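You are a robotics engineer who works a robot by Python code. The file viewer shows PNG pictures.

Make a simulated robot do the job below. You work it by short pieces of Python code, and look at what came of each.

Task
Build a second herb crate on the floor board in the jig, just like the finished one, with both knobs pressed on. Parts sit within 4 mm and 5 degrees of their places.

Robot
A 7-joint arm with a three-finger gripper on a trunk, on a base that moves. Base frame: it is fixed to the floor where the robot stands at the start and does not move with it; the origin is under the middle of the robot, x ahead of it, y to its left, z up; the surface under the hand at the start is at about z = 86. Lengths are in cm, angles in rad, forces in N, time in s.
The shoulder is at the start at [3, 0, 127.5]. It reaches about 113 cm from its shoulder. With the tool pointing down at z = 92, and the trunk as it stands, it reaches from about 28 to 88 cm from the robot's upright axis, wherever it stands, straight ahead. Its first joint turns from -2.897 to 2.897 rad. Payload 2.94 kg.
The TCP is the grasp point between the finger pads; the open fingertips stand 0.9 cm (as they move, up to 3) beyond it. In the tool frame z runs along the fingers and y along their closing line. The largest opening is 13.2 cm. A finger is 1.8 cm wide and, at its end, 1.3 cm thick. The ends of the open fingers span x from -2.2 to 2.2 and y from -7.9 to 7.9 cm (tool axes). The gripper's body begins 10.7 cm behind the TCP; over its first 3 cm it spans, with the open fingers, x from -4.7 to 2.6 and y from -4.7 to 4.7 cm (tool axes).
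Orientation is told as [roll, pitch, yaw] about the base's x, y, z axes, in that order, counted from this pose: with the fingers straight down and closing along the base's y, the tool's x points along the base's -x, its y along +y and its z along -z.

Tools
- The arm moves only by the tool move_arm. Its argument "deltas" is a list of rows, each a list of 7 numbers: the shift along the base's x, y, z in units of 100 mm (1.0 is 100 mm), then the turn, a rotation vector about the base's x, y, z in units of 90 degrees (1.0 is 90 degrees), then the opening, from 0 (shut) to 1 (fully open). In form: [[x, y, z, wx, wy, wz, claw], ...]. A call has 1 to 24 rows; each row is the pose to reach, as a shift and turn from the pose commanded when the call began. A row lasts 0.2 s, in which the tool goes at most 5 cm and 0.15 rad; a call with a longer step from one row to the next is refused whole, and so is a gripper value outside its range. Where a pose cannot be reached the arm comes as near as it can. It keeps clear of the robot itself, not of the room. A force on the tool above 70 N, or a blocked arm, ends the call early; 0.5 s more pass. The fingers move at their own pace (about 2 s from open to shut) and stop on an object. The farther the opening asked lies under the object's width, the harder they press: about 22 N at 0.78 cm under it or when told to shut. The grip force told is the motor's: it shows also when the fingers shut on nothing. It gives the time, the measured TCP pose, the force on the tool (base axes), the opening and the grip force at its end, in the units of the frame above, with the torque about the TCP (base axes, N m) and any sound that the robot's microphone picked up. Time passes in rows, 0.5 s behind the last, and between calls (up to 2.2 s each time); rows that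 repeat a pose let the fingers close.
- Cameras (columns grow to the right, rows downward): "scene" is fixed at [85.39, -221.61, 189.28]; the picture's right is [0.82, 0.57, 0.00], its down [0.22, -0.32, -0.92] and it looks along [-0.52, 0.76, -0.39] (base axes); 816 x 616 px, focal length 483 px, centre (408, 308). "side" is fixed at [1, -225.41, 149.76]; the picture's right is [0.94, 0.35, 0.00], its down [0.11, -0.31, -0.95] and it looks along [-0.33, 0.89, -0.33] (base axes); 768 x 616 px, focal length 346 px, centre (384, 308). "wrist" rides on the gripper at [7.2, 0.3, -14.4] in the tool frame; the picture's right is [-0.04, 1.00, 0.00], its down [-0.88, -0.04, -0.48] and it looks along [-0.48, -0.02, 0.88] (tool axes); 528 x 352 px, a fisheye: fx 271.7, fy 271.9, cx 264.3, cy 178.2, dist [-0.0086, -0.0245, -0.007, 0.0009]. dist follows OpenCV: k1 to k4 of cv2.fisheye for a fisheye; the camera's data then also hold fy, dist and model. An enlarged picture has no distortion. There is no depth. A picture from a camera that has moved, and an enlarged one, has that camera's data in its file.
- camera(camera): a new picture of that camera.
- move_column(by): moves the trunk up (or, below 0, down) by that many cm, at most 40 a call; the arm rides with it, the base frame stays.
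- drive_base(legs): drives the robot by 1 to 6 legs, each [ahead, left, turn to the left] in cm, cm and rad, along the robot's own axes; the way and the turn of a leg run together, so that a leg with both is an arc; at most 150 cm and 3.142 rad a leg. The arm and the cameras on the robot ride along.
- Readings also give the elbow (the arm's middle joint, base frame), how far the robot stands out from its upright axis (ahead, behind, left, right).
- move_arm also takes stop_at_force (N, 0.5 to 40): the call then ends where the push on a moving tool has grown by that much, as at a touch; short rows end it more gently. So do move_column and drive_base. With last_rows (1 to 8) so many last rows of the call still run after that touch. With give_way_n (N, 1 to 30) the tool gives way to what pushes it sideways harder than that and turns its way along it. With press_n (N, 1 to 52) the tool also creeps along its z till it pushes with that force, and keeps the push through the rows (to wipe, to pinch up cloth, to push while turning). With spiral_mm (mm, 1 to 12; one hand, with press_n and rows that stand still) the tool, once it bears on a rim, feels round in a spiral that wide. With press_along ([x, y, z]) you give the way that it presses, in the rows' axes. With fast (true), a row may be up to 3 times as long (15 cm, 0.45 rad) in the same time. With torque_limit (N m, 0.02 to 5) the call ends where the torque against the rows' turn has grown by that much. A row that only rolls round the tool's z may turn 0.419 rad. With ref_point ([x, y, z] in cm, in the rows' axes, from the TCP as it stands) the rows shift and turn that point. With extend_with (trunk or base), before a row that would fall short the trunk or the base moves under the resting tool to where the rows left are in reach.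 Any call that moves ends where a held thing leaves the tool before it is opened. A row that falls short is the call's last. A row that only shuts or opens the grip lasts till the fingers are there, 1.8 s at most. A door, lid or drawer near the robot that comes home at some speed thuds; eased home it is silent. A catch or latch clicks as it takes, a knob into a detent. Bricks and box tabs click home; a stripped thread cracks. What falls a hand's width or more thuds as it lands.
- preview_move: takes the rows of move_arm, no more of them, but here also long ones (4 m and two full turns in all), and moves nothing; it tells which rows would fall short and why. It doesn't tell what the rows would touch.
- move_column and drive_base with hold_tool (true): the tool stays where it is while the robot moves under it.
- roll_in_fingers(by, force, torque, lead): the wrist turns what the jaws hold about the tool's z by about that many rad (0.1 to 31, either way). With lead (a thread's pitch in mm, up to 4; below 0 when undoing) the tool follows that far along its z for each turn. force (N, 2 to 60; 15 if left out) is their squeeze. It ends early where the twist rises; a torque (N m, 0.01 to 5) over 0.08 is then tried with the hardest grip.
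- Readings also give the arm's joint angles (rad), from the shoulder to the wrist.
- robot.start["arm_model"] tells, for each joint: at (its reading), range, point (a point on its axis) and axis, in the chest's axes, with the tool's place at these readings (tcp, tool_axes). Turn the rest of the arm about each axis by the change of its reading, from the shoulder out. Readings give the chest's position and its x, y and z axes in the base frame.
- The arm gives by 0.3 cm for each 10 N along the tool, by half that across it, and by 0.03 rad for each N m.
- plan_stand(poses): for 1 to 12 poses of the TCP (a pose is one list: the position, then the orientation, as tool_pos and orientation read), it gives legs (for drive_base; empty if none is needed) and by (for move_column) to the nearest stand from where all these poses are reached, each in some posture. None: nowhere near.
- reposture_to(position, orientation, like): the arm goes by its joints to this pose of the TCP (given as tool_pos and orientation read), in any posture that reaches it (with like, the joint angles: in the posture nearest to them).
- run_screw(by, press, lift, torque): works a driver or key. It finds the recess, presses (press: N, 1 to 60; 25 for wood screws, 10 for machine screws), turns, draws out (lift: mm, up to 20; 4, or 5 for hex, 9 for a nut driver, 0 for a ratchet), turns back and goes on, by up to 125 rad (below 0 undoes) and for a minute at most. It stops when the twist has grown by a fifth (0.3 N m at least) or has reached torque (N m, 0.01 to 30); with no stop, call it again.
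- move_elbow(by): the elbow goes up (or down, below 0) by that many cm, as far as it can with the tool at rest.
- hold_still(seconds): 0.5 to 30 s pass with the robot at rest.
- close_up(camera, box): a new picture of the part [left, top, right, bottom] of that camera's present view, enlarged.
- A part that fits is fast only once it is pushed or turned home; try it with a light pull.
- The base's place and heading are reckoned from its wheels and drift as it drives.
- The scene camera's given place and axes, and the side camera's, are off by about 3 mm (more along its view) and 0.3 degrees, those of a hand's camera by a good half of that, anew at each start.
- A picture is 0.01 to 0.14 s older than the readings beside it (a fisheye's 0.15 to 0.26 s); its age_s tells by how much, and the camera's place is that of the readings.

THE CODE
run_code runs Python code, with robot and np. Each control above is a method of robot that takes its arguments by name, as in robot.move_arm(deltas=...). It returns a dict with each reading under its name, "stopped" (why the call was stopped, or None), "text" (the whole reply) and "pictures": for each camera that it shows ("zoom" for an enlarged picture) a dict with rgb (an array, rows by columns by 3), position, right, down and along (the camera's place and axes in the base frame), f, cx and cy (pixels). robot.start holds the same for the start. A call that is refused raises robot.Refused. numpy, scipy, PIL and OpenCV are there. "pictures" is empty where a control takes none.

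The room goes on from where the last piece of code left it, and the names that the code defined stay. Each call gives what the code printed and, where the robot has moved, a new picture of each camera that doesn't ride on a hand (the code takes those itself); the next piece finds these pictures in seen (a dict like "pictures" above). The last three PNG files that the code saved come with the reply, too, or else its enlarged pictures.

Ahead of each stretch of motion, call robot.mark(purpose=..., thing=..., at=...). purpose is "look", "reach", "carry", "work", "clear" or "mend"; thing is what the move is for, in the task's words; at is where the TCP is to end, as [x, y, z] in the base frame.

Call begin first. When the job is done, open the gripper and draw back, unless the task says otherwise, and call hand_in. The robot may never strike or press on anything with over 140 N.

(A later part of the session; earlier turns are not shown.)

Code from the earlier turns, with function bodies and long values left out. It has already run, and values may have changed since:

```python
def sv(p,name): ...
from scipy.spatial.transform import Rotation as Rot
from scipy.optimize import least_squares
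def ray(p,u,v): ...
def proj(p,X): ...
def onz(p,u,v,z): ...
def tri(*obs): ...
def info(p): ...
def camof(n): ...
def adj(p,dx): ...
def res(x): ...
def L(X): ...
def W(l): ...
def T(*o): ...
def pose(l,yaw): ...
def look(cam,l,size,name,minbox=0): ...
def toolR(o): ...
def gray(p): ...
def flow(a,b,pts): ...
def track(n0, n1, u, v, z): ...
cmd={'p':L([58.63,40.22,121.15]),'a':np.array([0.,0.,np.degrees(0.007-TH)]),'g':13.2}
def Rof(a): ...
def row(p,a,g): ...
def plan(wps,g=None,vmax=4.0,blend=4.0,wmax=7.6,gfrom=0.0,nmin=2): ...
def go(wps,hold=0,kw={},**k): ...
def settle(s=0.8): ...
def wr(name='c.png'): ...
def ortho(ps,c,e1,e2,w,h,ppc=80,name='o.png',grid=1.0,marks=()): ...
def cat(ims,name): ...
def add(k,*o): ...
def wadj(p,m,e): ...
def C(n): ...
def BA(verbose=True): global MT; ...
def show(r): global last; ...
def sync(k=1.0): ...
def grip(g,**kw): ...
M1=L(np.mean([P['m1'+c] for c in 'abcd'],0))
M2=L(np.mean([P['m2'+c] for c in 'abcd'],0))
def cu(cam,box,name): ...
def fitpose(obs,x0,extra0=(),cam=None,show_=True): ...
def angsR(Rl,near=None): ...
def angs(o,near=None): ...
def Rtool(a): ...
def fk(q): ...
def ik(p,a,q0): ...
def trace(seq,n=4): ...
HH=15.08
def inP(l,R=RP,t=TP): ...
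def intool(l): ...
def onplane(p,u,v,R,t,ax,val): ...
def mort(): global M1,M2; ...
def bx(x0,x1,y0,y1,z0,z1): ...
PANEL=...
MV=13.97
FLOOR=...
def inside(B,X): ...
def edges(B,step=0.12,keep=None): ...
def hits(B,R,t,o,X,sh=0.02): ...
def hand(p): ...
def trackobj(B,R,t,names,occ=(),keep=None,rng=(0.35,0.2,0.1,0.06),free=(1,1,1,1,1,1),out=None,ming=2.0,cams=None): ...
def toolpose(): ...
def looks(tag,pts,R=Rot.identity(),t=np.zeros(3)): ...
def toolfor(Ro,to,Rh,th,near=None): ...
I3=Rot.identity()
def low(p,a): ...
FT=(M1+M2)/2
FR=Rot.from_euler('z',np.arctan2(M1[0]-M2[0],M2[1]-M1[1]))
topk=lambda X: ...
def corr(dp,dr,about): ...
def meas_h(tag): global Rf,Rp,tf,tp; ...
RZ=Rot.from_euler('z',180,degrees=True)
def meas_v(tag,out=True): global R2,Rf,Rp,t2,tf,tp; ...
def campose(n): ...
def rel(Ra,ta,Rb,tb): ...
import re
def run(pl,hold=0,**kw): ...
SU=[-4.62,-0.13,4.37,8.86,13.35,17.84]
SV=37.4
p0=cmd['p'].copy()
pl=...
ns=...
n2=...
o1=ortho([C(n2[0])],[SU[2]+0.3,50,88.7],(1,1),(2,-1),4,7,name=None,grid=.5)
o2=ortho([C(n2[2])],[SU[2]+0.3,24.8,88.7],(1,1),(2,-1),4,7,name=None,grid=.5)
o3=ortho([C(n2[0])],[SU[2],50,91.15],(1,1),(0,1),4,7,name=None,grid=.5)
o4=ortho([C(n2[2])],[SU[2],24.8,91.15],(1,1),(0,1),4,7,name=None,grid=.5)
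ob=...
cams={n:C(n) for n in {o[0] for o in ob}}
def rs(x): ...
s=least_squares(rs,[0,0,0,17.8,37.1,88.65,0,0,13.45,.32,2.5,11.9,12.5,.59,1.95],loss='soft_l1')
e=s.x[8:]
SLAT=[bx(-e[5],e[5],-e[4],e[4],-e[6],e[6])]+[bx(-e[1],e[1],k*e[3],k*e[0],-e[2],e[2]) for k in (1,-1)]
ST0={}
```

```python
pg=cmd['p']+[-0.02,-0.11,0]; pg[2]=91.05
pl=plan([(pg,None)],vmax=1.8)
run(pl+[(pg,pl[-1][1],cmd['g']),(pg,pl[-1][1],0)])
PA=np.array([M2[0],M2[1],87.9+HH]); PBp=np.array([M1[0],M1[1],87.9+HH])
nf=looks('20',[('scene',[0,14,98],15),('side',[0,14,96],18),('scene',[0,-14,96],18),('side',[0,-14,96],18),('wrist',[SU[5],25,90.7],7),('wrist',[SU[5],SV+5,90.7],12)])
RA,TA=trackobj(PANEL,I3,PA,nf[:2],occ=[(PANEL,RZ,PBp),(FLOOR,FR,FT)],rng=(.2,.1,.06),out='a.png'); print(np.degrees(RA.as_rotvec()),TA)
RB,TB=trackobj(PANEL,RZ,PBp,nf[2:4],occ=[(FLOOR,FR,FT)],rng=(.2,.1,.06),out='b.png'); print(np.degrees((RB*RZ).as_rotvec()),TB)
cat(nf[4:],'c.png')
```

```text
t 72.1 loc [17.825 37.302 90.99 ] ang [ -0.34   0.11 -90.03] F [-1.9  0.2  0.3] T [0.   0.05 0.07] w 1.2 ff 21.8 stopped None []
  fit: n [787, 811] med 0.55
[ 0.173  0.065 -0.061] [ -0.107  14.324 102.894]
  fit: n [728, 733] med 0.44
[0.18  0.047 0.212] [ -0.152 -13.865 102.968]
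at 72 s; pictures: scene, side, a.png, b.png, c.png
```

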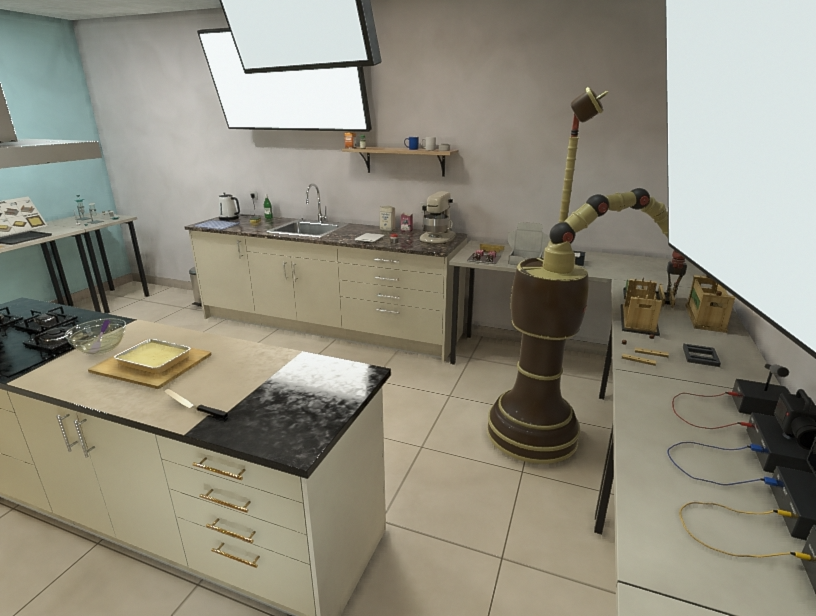

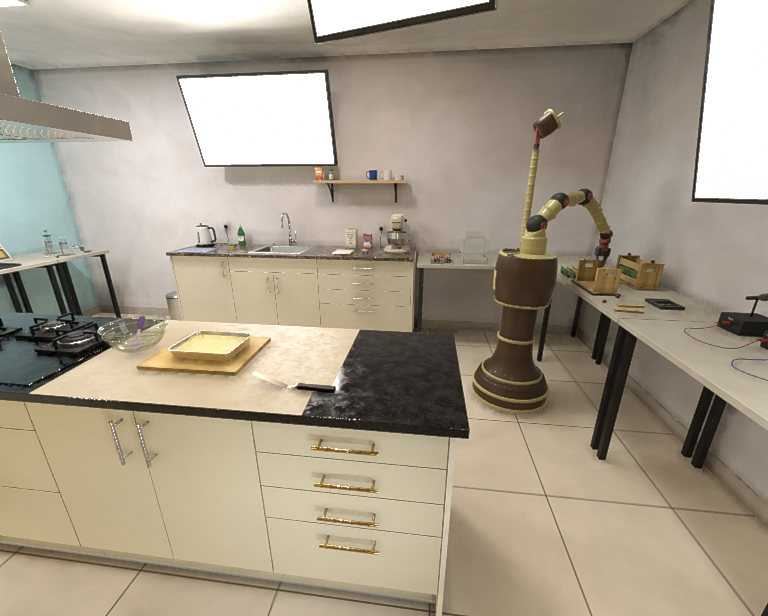

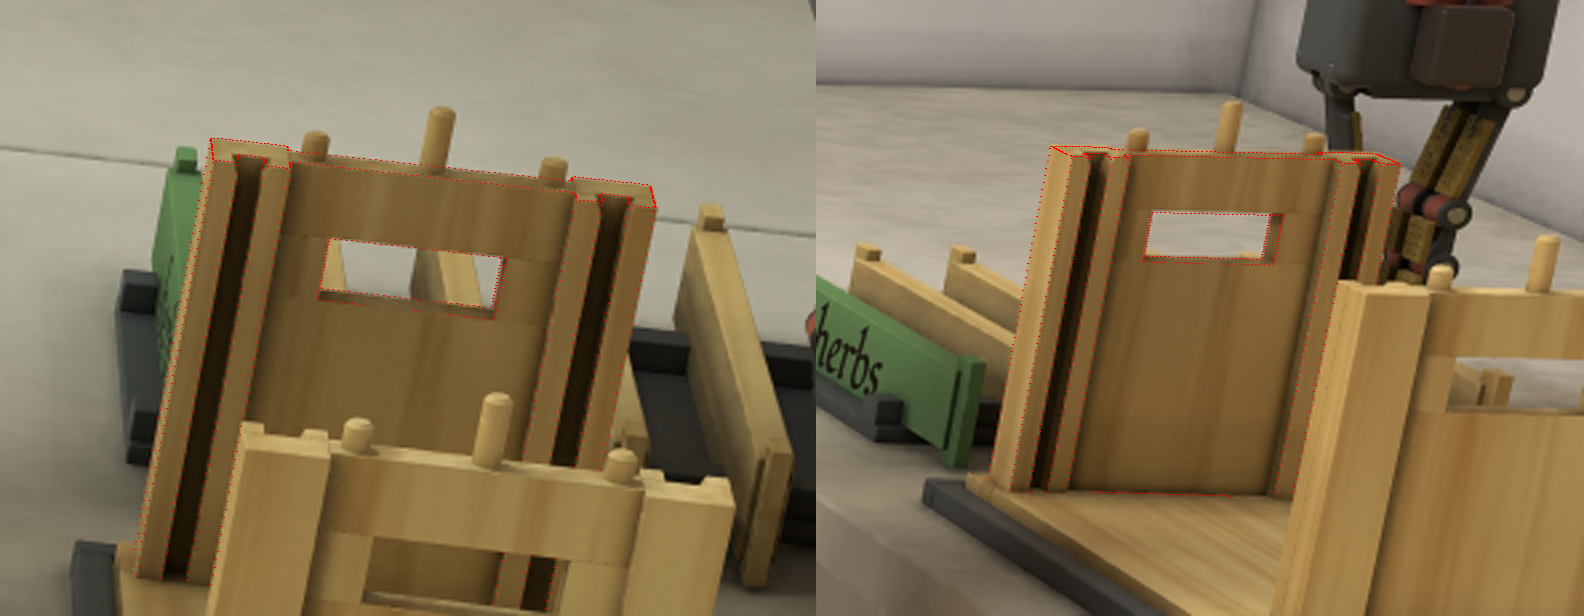

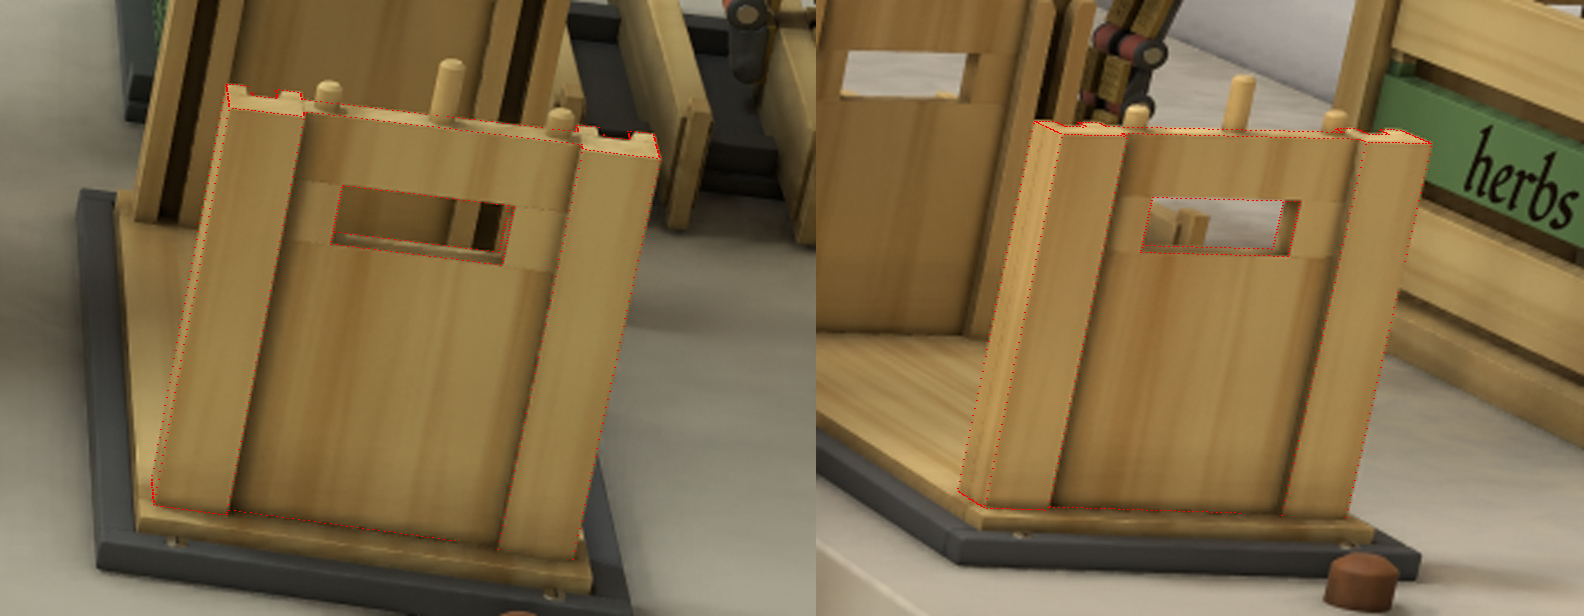

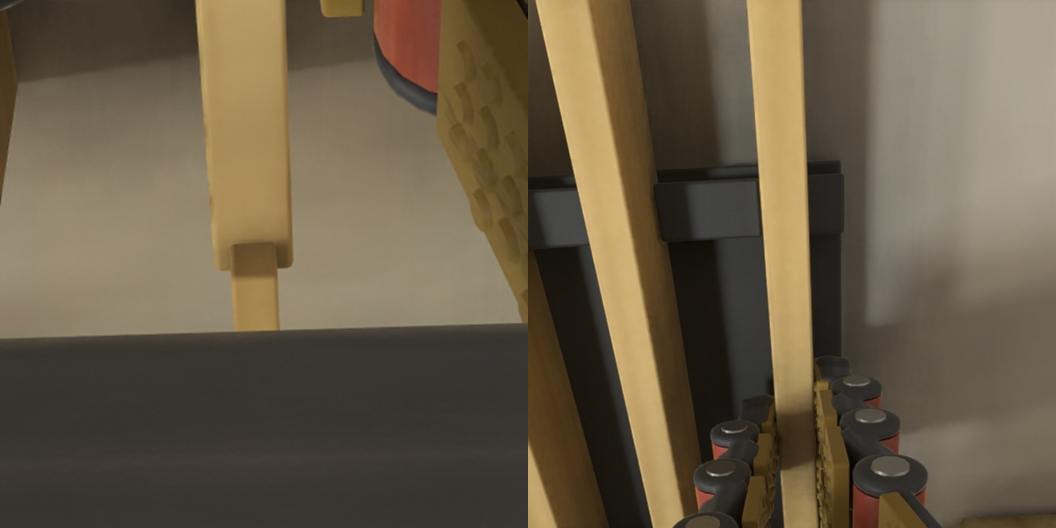

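```python
R_,t_=trackobj(SLAT,I3,ST0[5],nf[4:],rng=(.2,.1,.06),free=(0,0,1,1,1,0),keep=lambda X:X[:,2]>1); print(np.degrees(R_.as_rotvec()),t_,intool(t_))
Rt,tt=toolpose(); Rh,th=Rt.inv()*R_,Rt.inv().apply(t_-tt)
ZT=87.9+HH; CV=(M1[1]+M2[1])/2; CU=(M1[0]+M2[0])/2
inrack=[0,1,2,3,4]
def obstacles():
    B=[bx(25,40,-1.6,31.2,86,106.1)]
    for v in (M1[1],M2[1]): B+=[bx(CU-6.7,CU+6.7,v-1.3,v+1.3,86,ZT),bx(CU-4,CU+4,v-.4,v+.4,86,ZT+.9),bx(CU-.4,CU+.4,v-.4,v+.4,86,ZT+2.2)]
    for i in inrack: B.append(bx(ST0[i][0]-.6,ST0[i][0]+.6,23.7,50.6,86,91.3))
    return np.array(B)
def clear(pl,pts):
    B=obstacles(); out=[]
    for p,a,g in pl:
        X=Rtool(a).apply(pts)+p; d=np.maximum(np.maximum(B[:,0]-X[:,None],X[:,None]-B[:,1]),0); out.append(round(float(np.linalg.norm(d,axis=2).min()),1))
    return out
slpts=np.array([[x,y,z] for x in (-.6,.6) for y in np.linspace(-13.4,13.4,41) for z in (-2.5,2.5)])
TILT=-1.6
def slat_hover(side): return toolfor(Rot.from_euler('x',TILT,degrees=True),[CU+5.5*side,CV-0.18,ZT+2.47+0.37+0.7],Rh,th,-90)
def slowstart(pl,p0,a0,g,h=(0.25,0.9,1.9)): return [(p0+[0,0,z],a0,g) for z in h]+pl
def carry_plan(wps,**k):
    p0,a0=cmd['p'].copy(),cmd['a'].copy(); cmd['p']=p0+[0,0,1.0]
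    try: pl=plan(wps,**k)
    finally: cmd['p']=p0
    return [(p0+[0,0,z],a0,cmd['g']) for z in (0.3,1.0)]+pl
pf,af=slat_hover(1); p0=cmd['p'].copy()
pl=carry_plan([(p0+[0,0,8],None),([12,12,110.5],af),(pf+[0,0,2.2],af),(pf,af)],vmax=3.5,blend=[4,6,2]); print(len(pl),clear(pl,Rh.apply(slpts)+th))
robot.mark(purpose='carry',thing='first plain slat',at=list(W([CU+5.5,CV,92.7])))
run(pl); settle(1.0)
Rt,tt=toolpose(); Rp,tp=Rt*Rh,Rt.apply(th)+tt; print(np.degrees(Rp.as_rotvec()),tp)
u=CU+5.5
ns=looks('21',[('wrist',[u,-12.5,108.5],7),('wrist',[u,5,108.5],12),('wrist',[u-3,-14,100],14),('wrist',[u-6,0,88],22),('wrist',[u-5,12,89],14),('scene',[u,-13.5,104.5],8),('side',[u,-13.5,104.5],9),('scene',[u,13.5,104.5],8),('side',[u,13.5,104.5],9)])
cat([ns[5],ns[6]],'a.png'); cat(ns[7:],'b.png'); w21=wr('c.png')
```

```text
fit: n [6, 49] med 0.46
[0.    0.    0.007] [17.751 37.131 88.755] [-0.158 -0.07   2.237]
19 [3.3, 3.3, 3.3, 3.3, 3.9, 5.2, 6.1, 7.2, 7.8, 7.1, 6.4, 5.8, 5.2, 4.4, 3.5, 2.9, 2.6, 1.2, 0.7]
t 76.5 loc [  5.491   0.086 108.71 ] ang [ -2.12   0.12 -90.09] F [-0.1 -0.3 -0.3] T [-0.   -0.02  0.01] w 1.2 ff 22.3 stopped None []
t 77.5 loc [  5.578   0.065 108.72 ] ang [ -2.12   0.23 -90.1 ] F [-0.6 -0.2  0.1] T [ 0.    0.01 -0.01] w 1.2 ff 21.6 stopped None []
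   meanF [ 0.194 -0.138 -0.61 ] cmd [  5.452   0.143 108.75 ] [ -1.944   0.115 -90.043]
[-1.776  0.117 -0.053] [  5.499  -0.176 106.491]
at 78 s; pictures: scene, side, a.png, b.png, c.png
```

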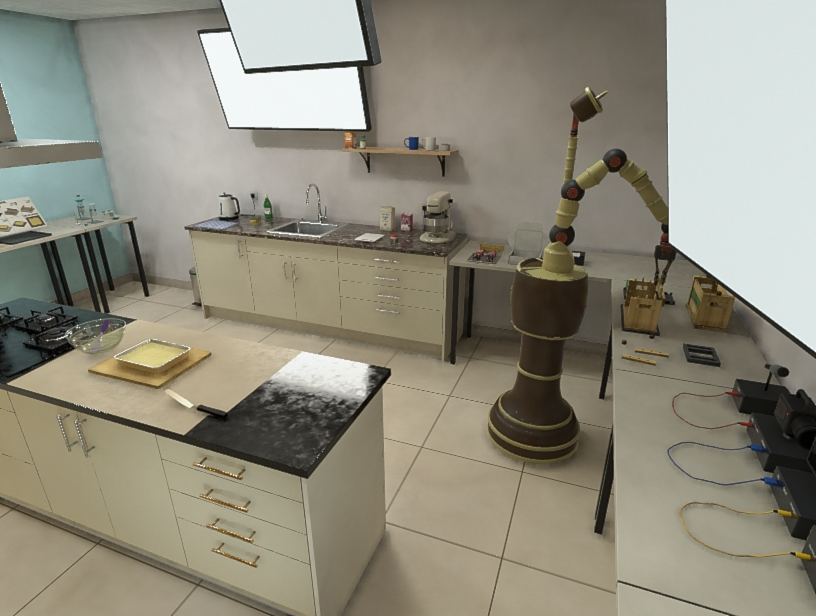

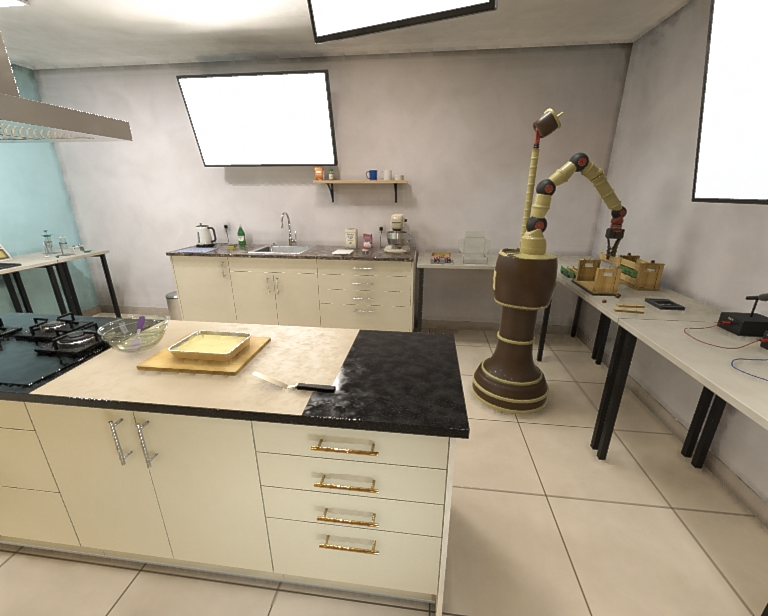

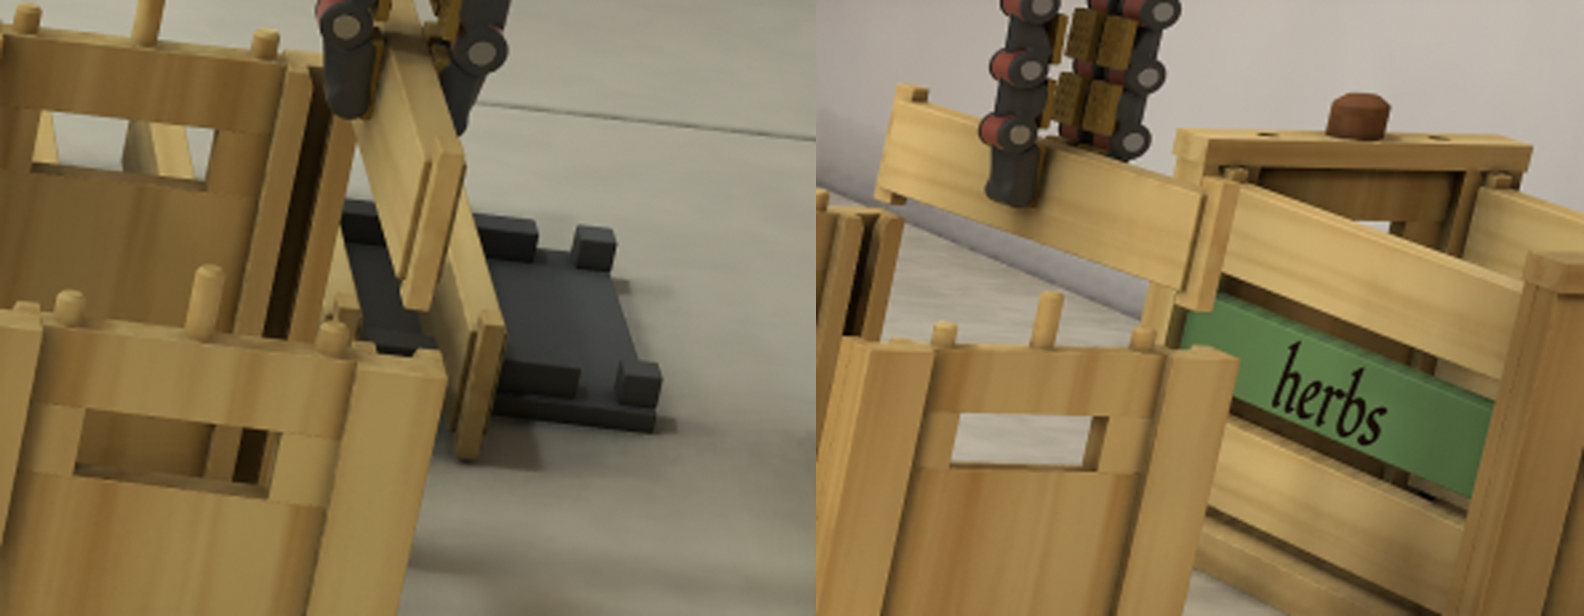

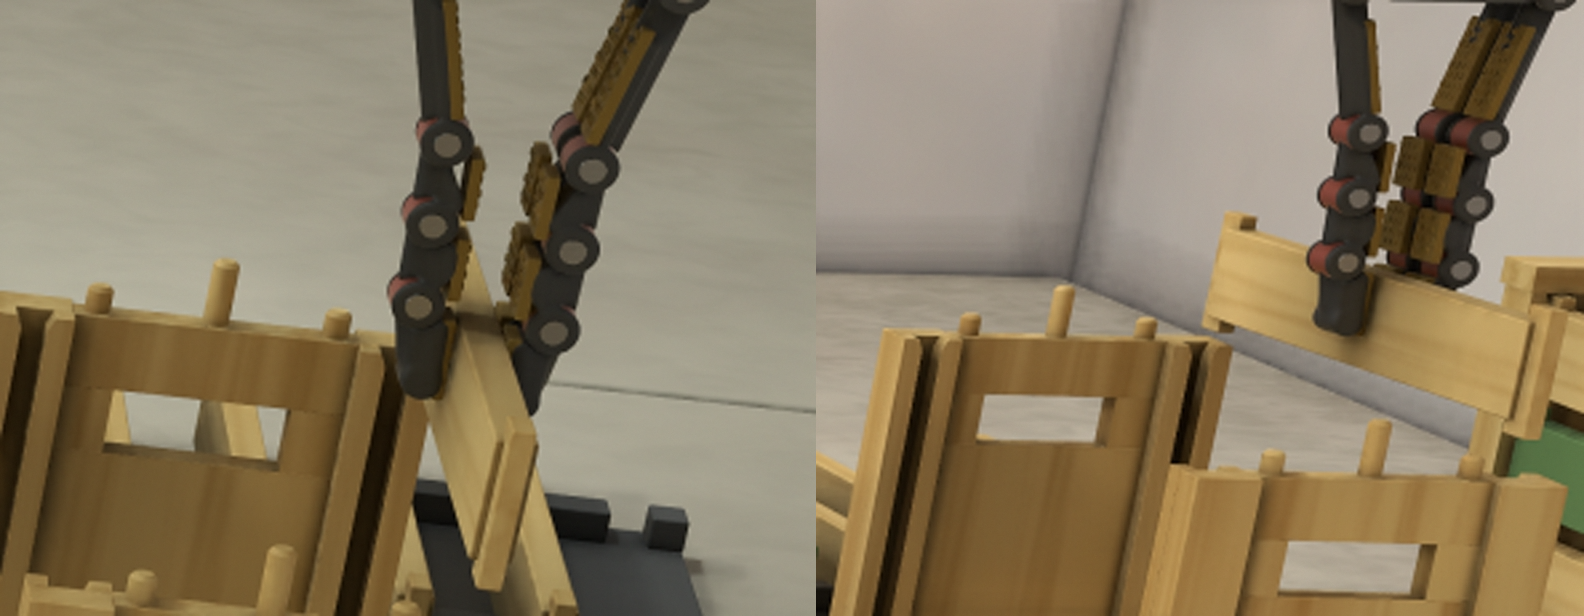

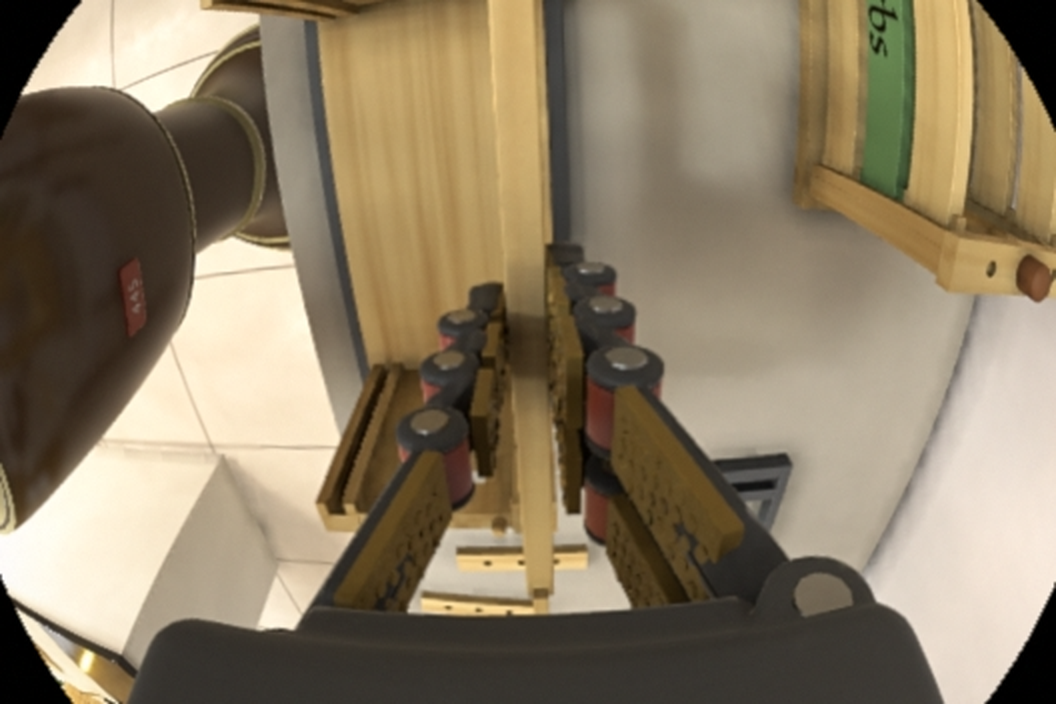

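```python
CRATE=list(FLOOR)+[bx(b[0,0],b[1,0],k*(b[0,1]+MV),k*(b[1,1]+MV),b[0,2]+HH,b[1,2]+HH) for b in PANEL for k in (1,-1)]
ck=lambda X: X[:,2]>-0.01
placed=[]
def slat_rel(ns,out=True):
    global Rp,tp
    Rt,tt=toolpose(); Rp,tp=Rt*Rh,Rt.apply(th)+tt
    oc=[(SLAT,Rp,tp)]+placed
    Rc,tc=trackobj(CRATE,FR,FT,ns[2:5],occ=oc,keep=ck,rng=(.25,.15,.08,.05),out='b.png' if out else None)
    Rw,tw=trackobj(SLAT,Rp,tp,ns[:2],rng=(.2,.1,.06),free=(0,0,1,1,1,0),keep=lambda X:X[:,2]>1)
    Rc2,tc2=trackobj(CRATE,FR,FT,ns[5:],occ=oc,keep=ck,rng=(.15,.08,.05),free=(0,0,1,1,0,1))
    Rs,ts=trackobj(SLAT,Rp,tp,ns[5:],occ=[(CRATE,FR,FT)],rng=(.25,.15,.08,.05),out='a.png' if out else None)
    print('crate by wrist',np.degrees(Rc.as_rotvec()),tc,' by fixed',np.degrees(Rc2.as_rotvec()),tc2)
    res={}
    for nm,(Ra,ta,Rb,tb) in (('dead',(FR,FT,Rp,tp)),('wrist',(Rc,tc,Rw,tw)),('fixed',(Rc2,tc2,Rs,ts))):
        E=Ra.inv().apply(Rb.apply([[0,13.41,-2.47],[0,-13.41,-2.47]])+tb-ta)-[0,0,HH]; E[:,0]-=5.5*np.sign(E[:,0]); E[:,1]-=[13.41,-13.41]
        print(nm,'rot',np.degrees((Ra.inv()*Rb).as_rotvec()).round(2),'left',E[0].round(2),'right',E[1].round(2)); res[nm]=E
    return res
E=slat_rel(ns)
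```

```text
fit: n [199, 85, 180] med 0.27
  fit: n [29] med 0.1
  fit: n [794, 725, 601, 1200] med 0.57
  fit: n [281, 427, 288, 426] med 0.36
crate by wrist [ 0.182 -0.008  0.024] [-0.325  0.06  87.947]  by fixed [0.    0.    0.132] [-0.195  0.089 87.896]
dead rot [-1.78  0.12 -0.09] left [ 0.14 -0.35  0.62] right [ 0.09 -0.34  1.45]
wrist rot [-1.96  0.12  0.08] left [ 0.27 18.9   0.48] right [ 0.31 18.91  1.39]
fixed rot [-1.6   1.08 -0.11] left [ 0.27 -0.23  0.79] right [ 0.23 -0.22  1.54]
at 78 s; pictures: b.png
```

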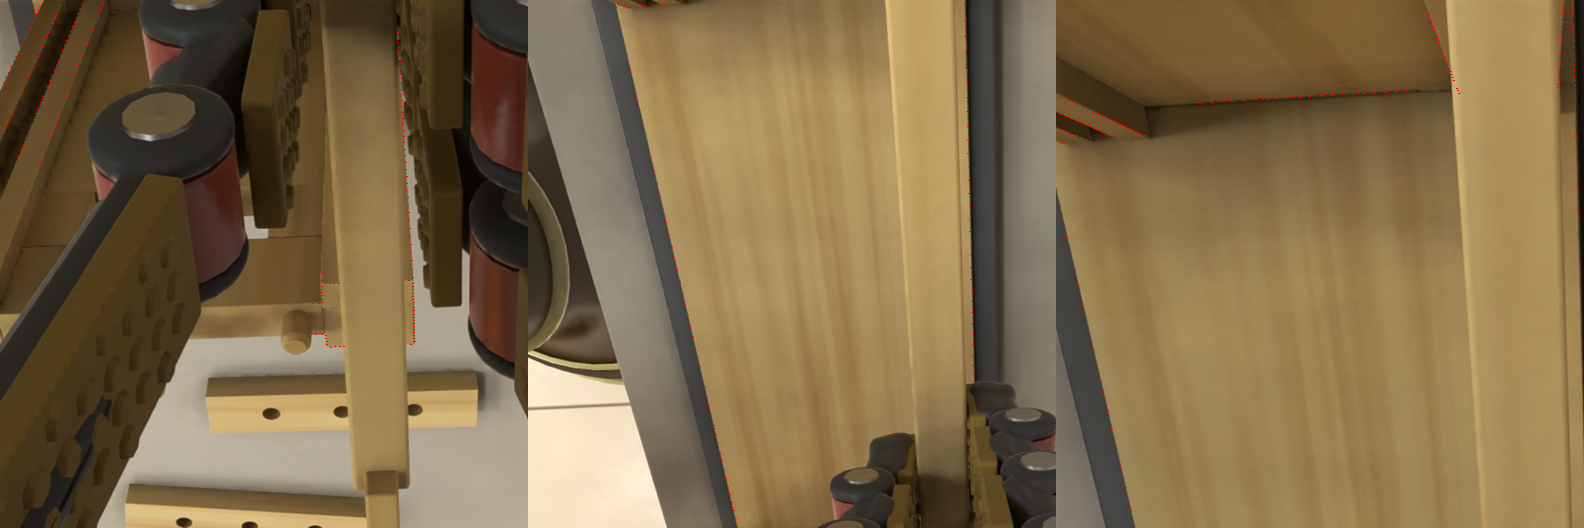

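```python
def hand(p):
    w=p.get('w',last['grip_width'])/2
    B=[bx(-1.25,1.25,-w-2.1,-w-.03,-5,3.0),bx(-2.55,2.55,w+.03,w+2.1,-5,3.0),bx(-4.7,1.3 if p['rgb'].shape[0]==528 else 2.9,-5,5,-17,-10.3)]
    for k in range(4):
        y=w+(3-w)*(k+.5)/4; B+=[bx(-1.25,1.25,-y-2.1,-y+.1,-5-1.4*(k+1),-5-1.4*k),bx(-2.55,2.55,y-.1,y+2.1,-5-1.4*(k+1),-5-1.4*k)]
    return (B,Rtool(angs(p['tool'][1])),L(p['tool'][0]))
def insert_slat(Ee,roll,level,stop=4):
    """Ee: errors of the left and right tongue bottoms; roll: lean about the slat's length"""
    c=Ee.mean(0); tilt=np.degrees((Ee[0,2]-Ee[1,2])/26.82); yaw=-np.degrees((Ee[0,0]-Ee[1,0])/26.82)
    ab=Rp.apply([0,0,-2.47])+tp; zend=-HH+4.95*level
    def at(v,z,f): 
        p,a=corr([-c[0],v-c[1],z-c[2]],[-tilt*f,-roll,-yaw],ab); return (p,a,0)
    pl=[at(-.18,(c[2]+.5)/2,0),at(-.18,.5,0),at(-.18,.15,0),at(0,.03,0),at(.18,-.07,0),at(.18,-.3,.4),at(.1,-.6,.85),at(0,-1.0,1)]
    pl+=[at(0,z,1) for z in np.linspace(-1,zend+.6,9)[1:]]+[at(0,zend+z,1) for z in (.3,.1,-.05,-.18)]
    z0=L(last['tool_pos'])[2]; r=run(pl,stop_at_force=stop); print('left to go',c[2]+L(r['tool_pos'])[2]-z0-zend); return r
Ee=E['fixed'].copy(); Ee[:,1]-=0.04
r=insert_slat(Ee,0.7,0)
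looks('22',[('side',[0,0,93],26),('wrist',[5.4,-13,92],12)]); cat(['d22_0','w22_1'],'a.png')
```

```text
t 86.1 loc [ 5.305  0.345 92.4  ] ang [ -0.74  -0.57 -89.92] F [ 0.2 -0.9 -0.3] T [-0.06 -0.07 -0.08] w 1.2 ff 21.9 stopped stopped in row 20: the force on the tool changed by as much as was asked; the commanded pose now lies on the row's line, as far along as the tool got []
left to go -0.07204939490118356
at 86 s; pictures: scene, side, a.png
```

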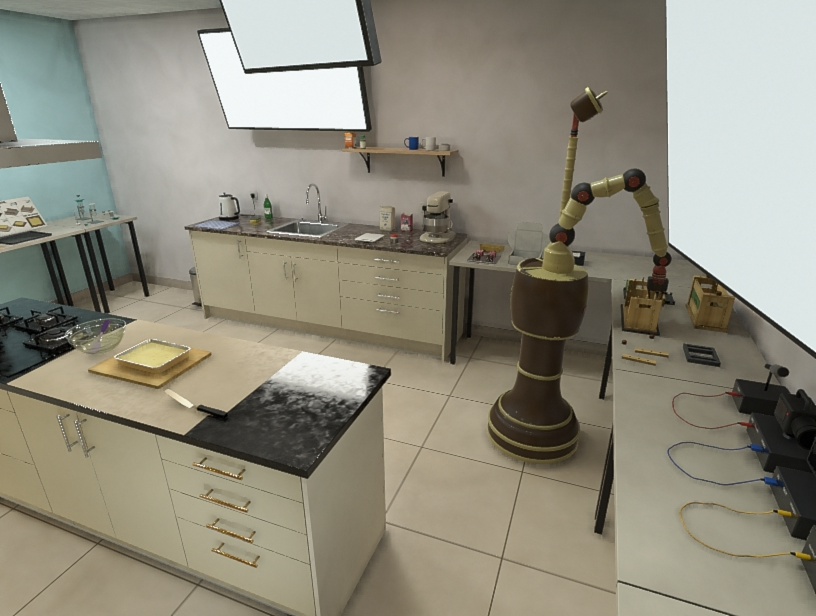

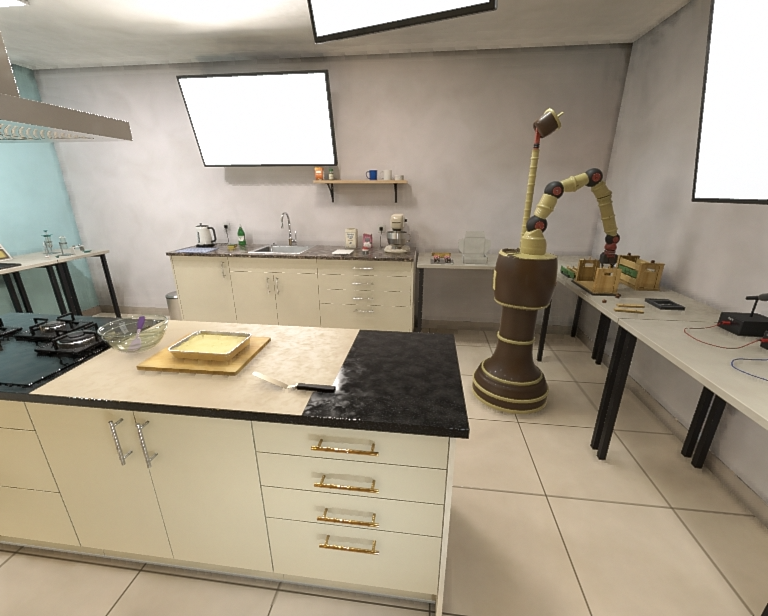

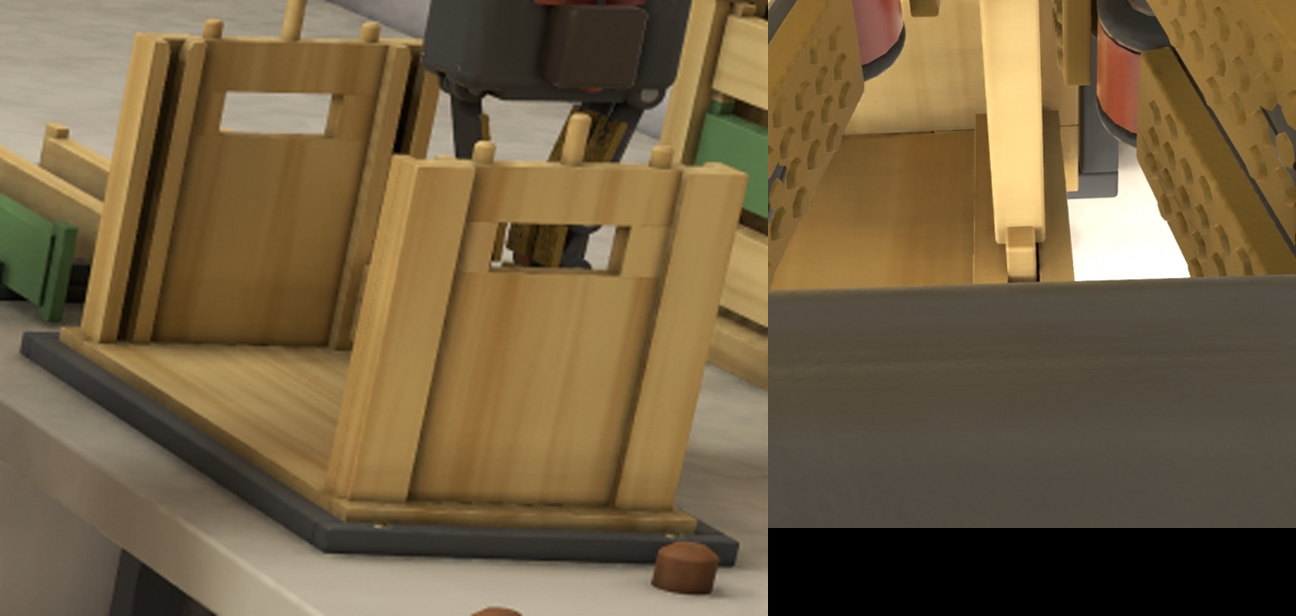

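```python
hpts=np.array([[x,y*k,z] for k in (1,-1) for x in (-2.5,0,2.5) for y,z in [(1.7,2.9),(3,2.9),(1.8,0),(3.6,0),(3.7,-2.5),(3.8,-5),(4.3,-8)]]+[[x,y,z] for x in (-4.7,0,2.9) for y in (-4.8,0,4.8) for z in (-10.7,-14)]+[[x,y,-12.8] for x in (6,8.5,11) for y in (-1.5,1.5)])
for i in range(6): ST0[i]=np.array([ST0[i][0],37.15,88.755])
def fetch_slat(i,via,name,blend):
    p0=cmd['p'].copy()
    robot.mark(purpose='clear',thing='slat just set',at=list(W(via[0])))
    pg=np.array([ST0[i][0],37.18,91.05]); a=np.array([0.3,0,-90.])
    pl=[(p0,cmd['a'].copy(),3.4)]
    pl2=plan([(v,a) for v in via]+[(pg,a)],g=3.4,blend=blend,vmax=4.0)
    cl=clear(pl2,hpts); print(len(pl2),cl); assert min(cl[:-3])>1.0
    run(pl)
    robot.mark(purpose='reach',thing=name,at=list(W(pg)))
    r=run(pl2+[(pg,a,3.4),(pg,a,0)]); assert not r['stopped'] and 1.0<r['grip_width']<1.4
    inrack.remove(i)
def held_slat(i,tag):
    global Rh,th
    nf=looks(tag,[('wrist',[ST0[i][0],25,90.7],7),('wrist',[ST0[i][0],SV+5,90.7],12)])
    R_,t_=trackobj(SLAT,I3,ST0[i],nf,rng=(.2,.1,.06),free=(0,0,1,1,0,0),keep=lambda X:X[:,2]>1); print(np.degrees(R_.as_rotvec()),t_,intool(t_))
    Rt,tt=toolpose(); R_=Rot.from_euler('y',0.7,degrees=True)*R_; Rh,th=Rt.inv()*R_,Rt.inv().apply(t_-tt)
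def carry_slat(via,side,level,name,tag,blend,du=-0.15):
    global ns
    pf,af=slat_hover(side); pf=pf+[du,0.05,-0.1]; p0=cmd['p'].copy()
    pl=carry_plan([(np.r_[p0[:2],via[0]],None)]+[(v,af) for v in via[1:]]+[(pf+[0,0,2.8],af),(pf,af)],vmax=3.5,blend=blend); cl=clear(pl,Rh.apply(slpts)+th); print(len(pl),cl); assert min(cl[:-3])>1.2
    robot.mark(purpose='carry',thing=name,at=list(W([CU+5.5*side,CV,92.5+4.95*level])))
    r=run(pl); assert not r['stopped']; settle(1.0)
    u=CU+5.5*side
    ns=looks(tag,[('wrist',[u,-12.5,108.5],7),('wrist',[u,5,108.5],12),('wrist',[u-3*side,-14,100],14),('wrist',[u-6*side,0,88],22),('wrist',[u-5*side,12,89],14),('scene',[u,-13.5,104.5],8),('side',[u,-13.5,104.5],9),('scene',[u,13.5,104.5],8),('side',[u,13.5,104.5],9)])
    return slat_rel(ns)
placed.append((SLAT,I3,np.array([CU+5.5,CV,87.9+2.48])))
fetch_slat(4,[[5.3,0.3,99.5],[14,8,100],[ST0[4][0],37.18,100]],'second plain slat',[3,5,4])
held_slat(4,'23')
E=carry_slat([99.5,[11,14,110.5]],1,1,'second plain slat','24',[4,6,2])
```

```text
16 [3.2, 5.6, 8.5, 6.3, 4.0, 3.3, 3.6, 3.5, 5.0, 5.9, 5.9, 5.9, 4.5, 1.1, 0.8, 0.3]
t 87.0 loc [ 5.17   0.253 92.45 ] ang [ -0.74  -0.46 -89.92] F [-0.4  0.2  0.5] T [-0.01  0.01  0.01] w 3.42 ff 0.1 stopped None []
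t 91.5 loc [13.306 37.13  90.98 ] ang [ -0.11  -0.   -89.86] F [ 0.3  1.3 -0.2] T [-0.04 -0.02  0.  ] w 1.19 ff 21.9 stopped None []
  fit: n [93, 56] med 0.55
[ 0.     0.    -0.031] [13.259 37.15  88.755] [ 0.025 -0.047  2.225]
19 [3.2, 3.2, 3.2, 3.2, 4.0, 5.6, 6.0, 5.1, 4.9, 4.6, 4.3, 4.2, 4.0, 3.6, 3.2, 3.1, 2.6, 1.0, 0.6]
t 95.8 loc [  5.29   0.02 108.88] ang [ -2.    -0.58 -89.85] F [ 0.1 -0.5  0. ] T [ 0.01 -0.03 -0.01] w 1.19 ff 21.3 stopped None []
t 96.8 loc [  5.312  -0.109 108.94 ] ang [ -1.77  -0.63 -89.85] F [-0.8 -0.6 -0.4] T [ 0.01  0.04 -0.01] w 1.19 ff 21.5 stopped None []
   meanF [-0.126 -0.012 -0.34 ] cmd [  5.248   0.001 108.645] [ -1.714  -0.7   -89.822]
  fit: n [226, 74, 171] med 0.35
  fit: n [93, 48] med 0.41
  fit: n [781, 724, 592, 1196] med 0.56
  fit: n [296, 430, 304, 429] med 0.37
crate by wrist [ 0.187 -0.034 -0.074] [-0.302  0.154 87.99 ]  by fixed [0.    0.    0.165] [-0.208  0.089 87.899]
dead rot [-1.66  0.07 -0.07] left [-0.08 -0.32  0.87] right [-0.11 -0.31  1.65]
wrist rot [-1.85  0.1   0.09] left [-0.03 -0.14  0.74] right [ 0.01 -0.13  1.61]
fixed rot [-1.73 -0.19  0.06] left [ 0.05 -0.24  0.71] right [ 0.08 -0.23  1.52]
at 97 s; pictures: scene, side, b.png
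```

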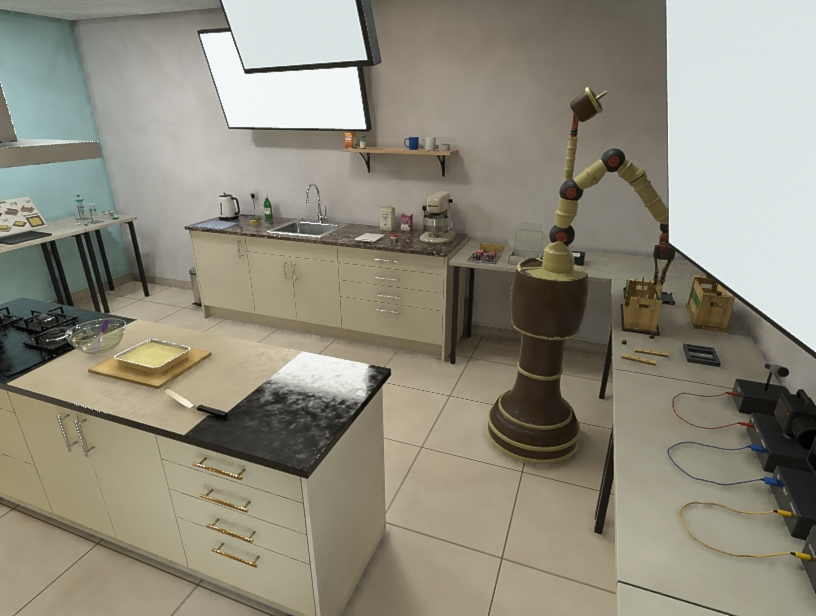

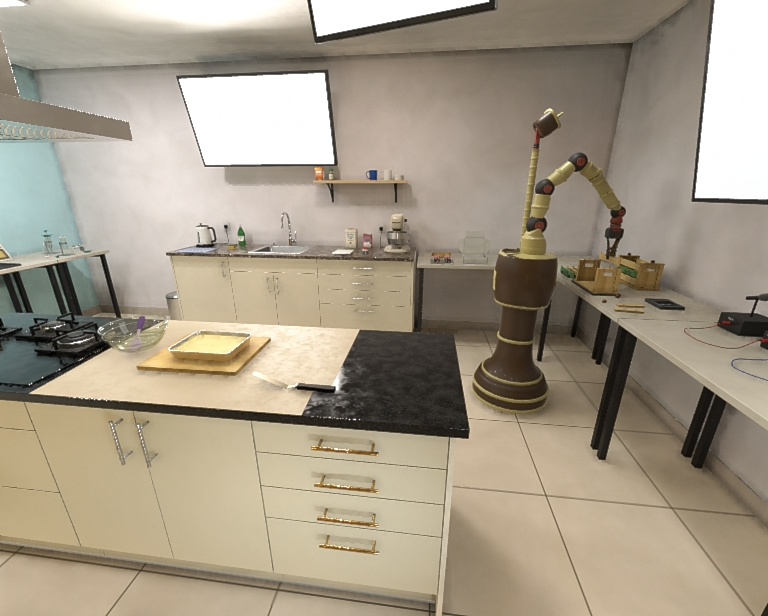

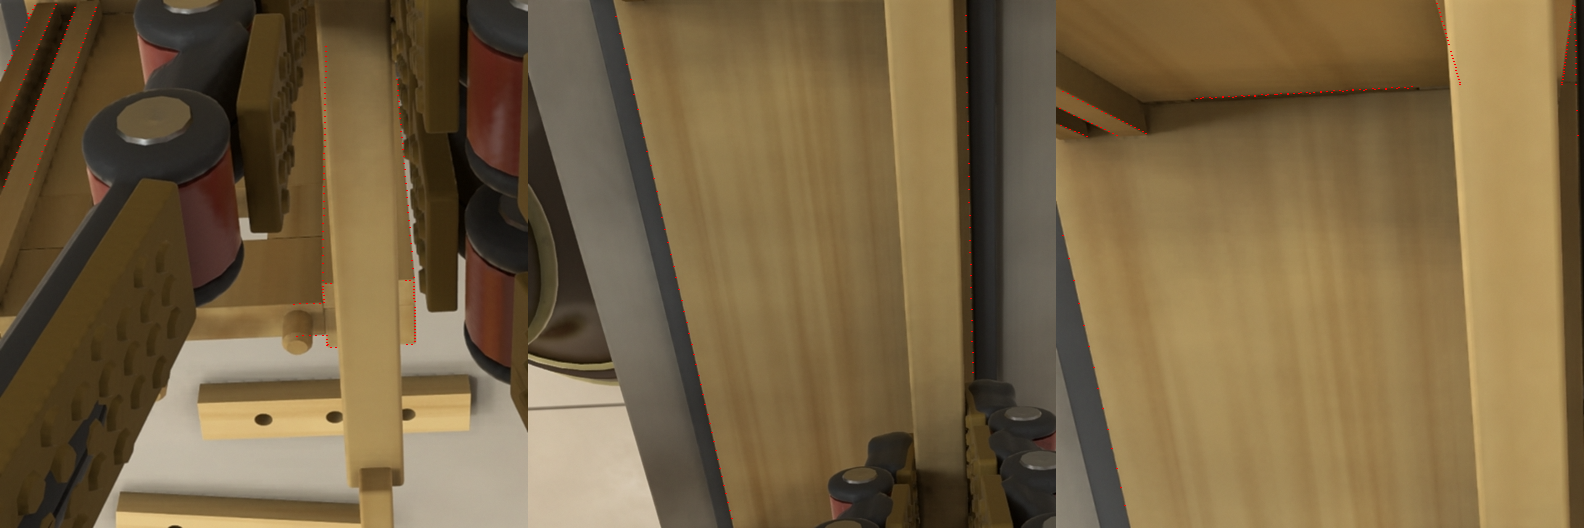

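```python
Ee=(2*E['fixed']+E['wrist'])/3
r=insert_slat(Ee,0,1)
looks('25',[('side',[0,0,95],26),('wrist',[5.4,-13,97],12)]); cat(['d25_0','w25_1'],'a.png')
```

```text
t 103.0 loc [ 5.174  0.006 97.63 ] ang [  0.06  -0.8  -89.92] F [ 0.4 -0.2  0.4] T [-0.02 -0.01 -0.03] w 1.19 ff 21.8 stopped stopped in row 19: the force on the tool changed by as much as was asked; the commanded pose now lies on the row's line, as far along as the tool got []
left to go -0.047815840200822635
at 103 s; pictures: scene, side, a.png
```

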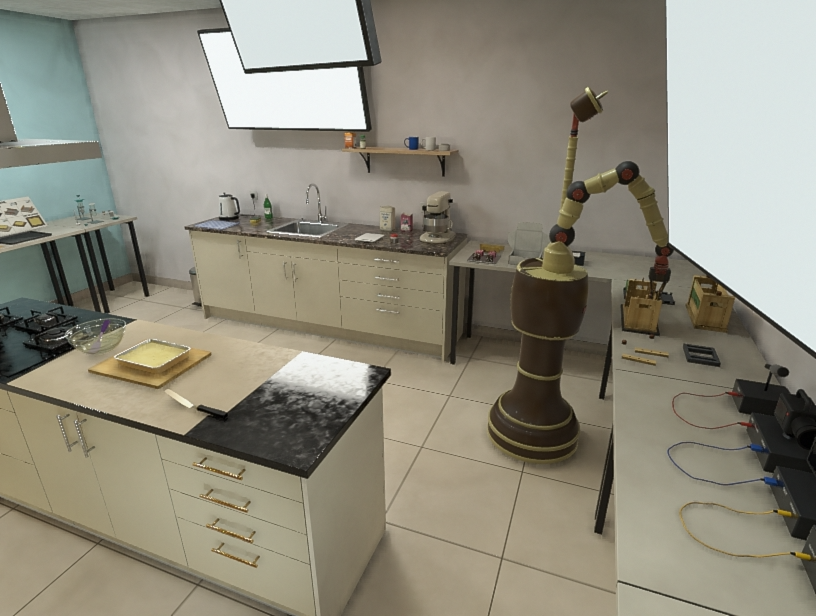

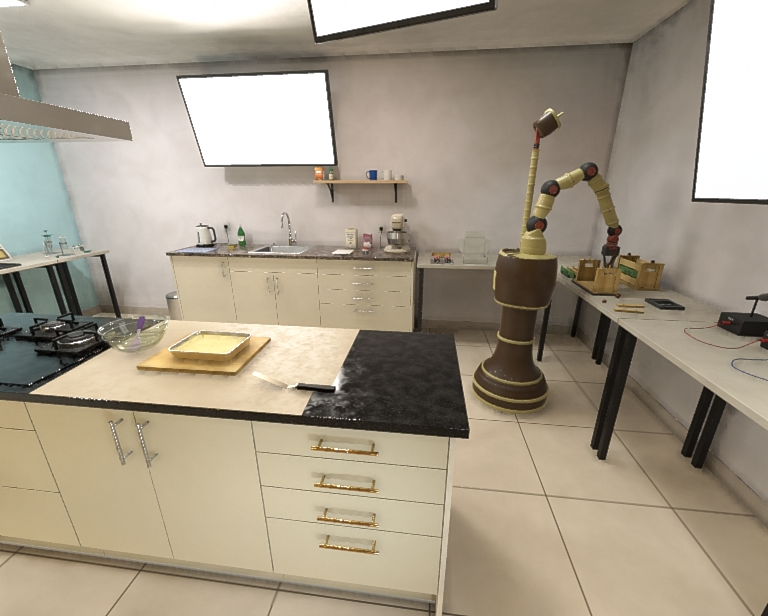

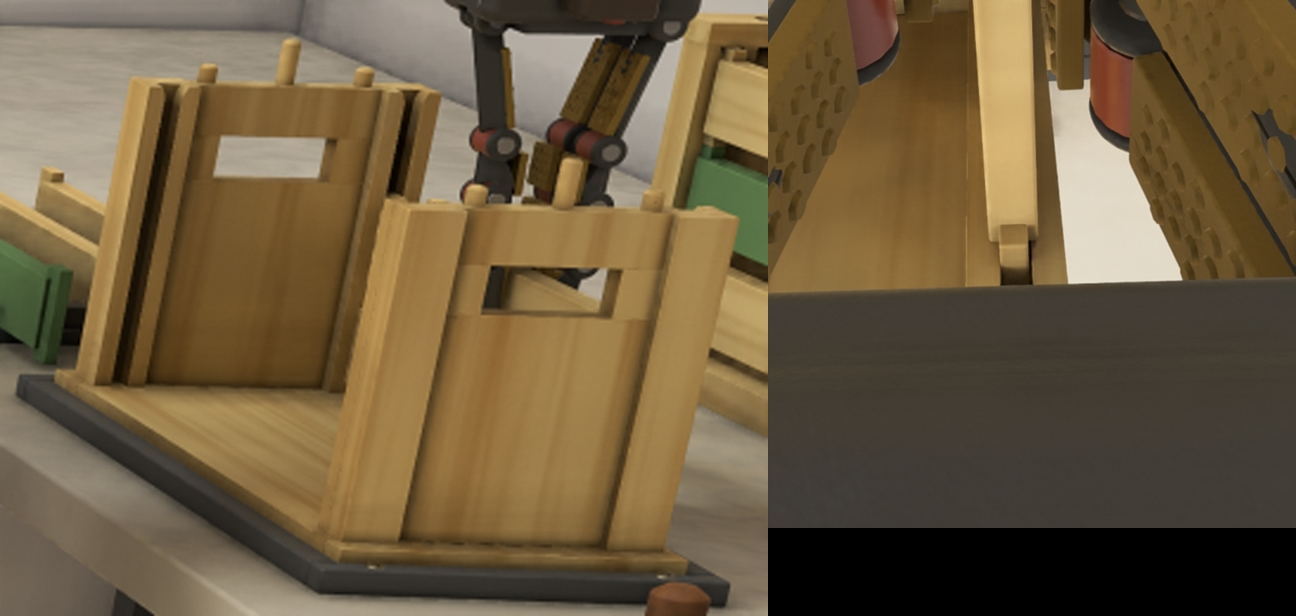

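```python
placed.append((SLAT,I3,np.array([CU+5.5,CV,87.9+2.48+4.95])))
fetch_slat(3,[[5.2,0.1,109.5],[ST0[3][0],37.18,109.5]],'third plain slat',[7,12])
held_slat(3,'26')
E=carry_slat([111.5],1,2,'third plain slat','27',[12,2])
```

```text
18 [7.5, 10.0, 9.8, 8.2, 5.6, 3.1, 2.7, 2.7, 4.8, 7.8, 11.1, 13.3, 11.5, 8.1, 4.5, 1.1, 0.7, 0.3]
t 103.9 loc [ 5.202 -0.052 97.58 ] ang [  0.    -0.74 -89.86] F [ 0.8 -0.3  0. ] T [ 0.01  0.01 -0.03] w 3.44 ff 0.0 stopped None []
t 108.8 loc [ 8.747 37.264 91.14 ] ang [  0.06   0.06 -89.92] F [-0.9  0.6 -0.3] T [-0.02  0.01  0.03] w 1.16 ff 21.4 stopped None []
  fit: n [92, 56] med 0.61
[0.    0.    0.175] [ 8.778 37.15  88.755] [-0.117  0.034  2.385]
20 [3.3, 3.3, 3.3, 3.3, 4.2, 6.8, 7.5, 5.7, 3.8, 3.5, 3.8, 3.7, 3.7, 3.6, 3.3, 3.1, 2.9, 2.6, 1.0, 0.6]
t 113.3 loc [  5.12    0.214 108.9  ] ang [ -1.84  -0.62 -90.31] F [-0.1 -0.3 -0.3] T [-0.01  0.01 -0.01] w 1.16 ff 22.0 stopped None []
t 114.3 loc [  5.149   0.207 108.91 ] ang [ -1.84  -0.79 -90.42] F [ 0.1 -0.1 -0.7] T [ 0.01 -0.01  0.04] w 1.16 ff 22.0 stopped None []
   meanF [ 0.086  0.062 -0.7  ] cmd [  5.167   0.141 108.8  ] [ -1.545  -0.643 -90.085]
  fit: n [157, 79, 189] med 0.28
  fit: n [84, 50] med 0.55
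  fit: n [750, 716, 552, 1197] med 0.56
  fit: n [295, 430, 304, 430] med 0.38
crate by wrist [ 0.099 -0.02   0.056] [-0.281  0.007 87.917]  by fixed [0.    0.    0.125] [-0.215  0.089 87.903]
dead rot [-1.89 -0.15 -0.38] left [-0.07 -0.17  0.63] right [-0.25 -0.15  1.52]
wrist rot [-1.99 -0.13 -0.33] left [-0.08 -0.22  0.6 ] right [-0.23 -0.21  1.53]
fixed rot [-1.82  0.26 -0.41] left [-0.06 -0.16  0.7 ] right [-0.25 -0.15  1.55]
at 114 s; pictures: scene, side, b.png
```

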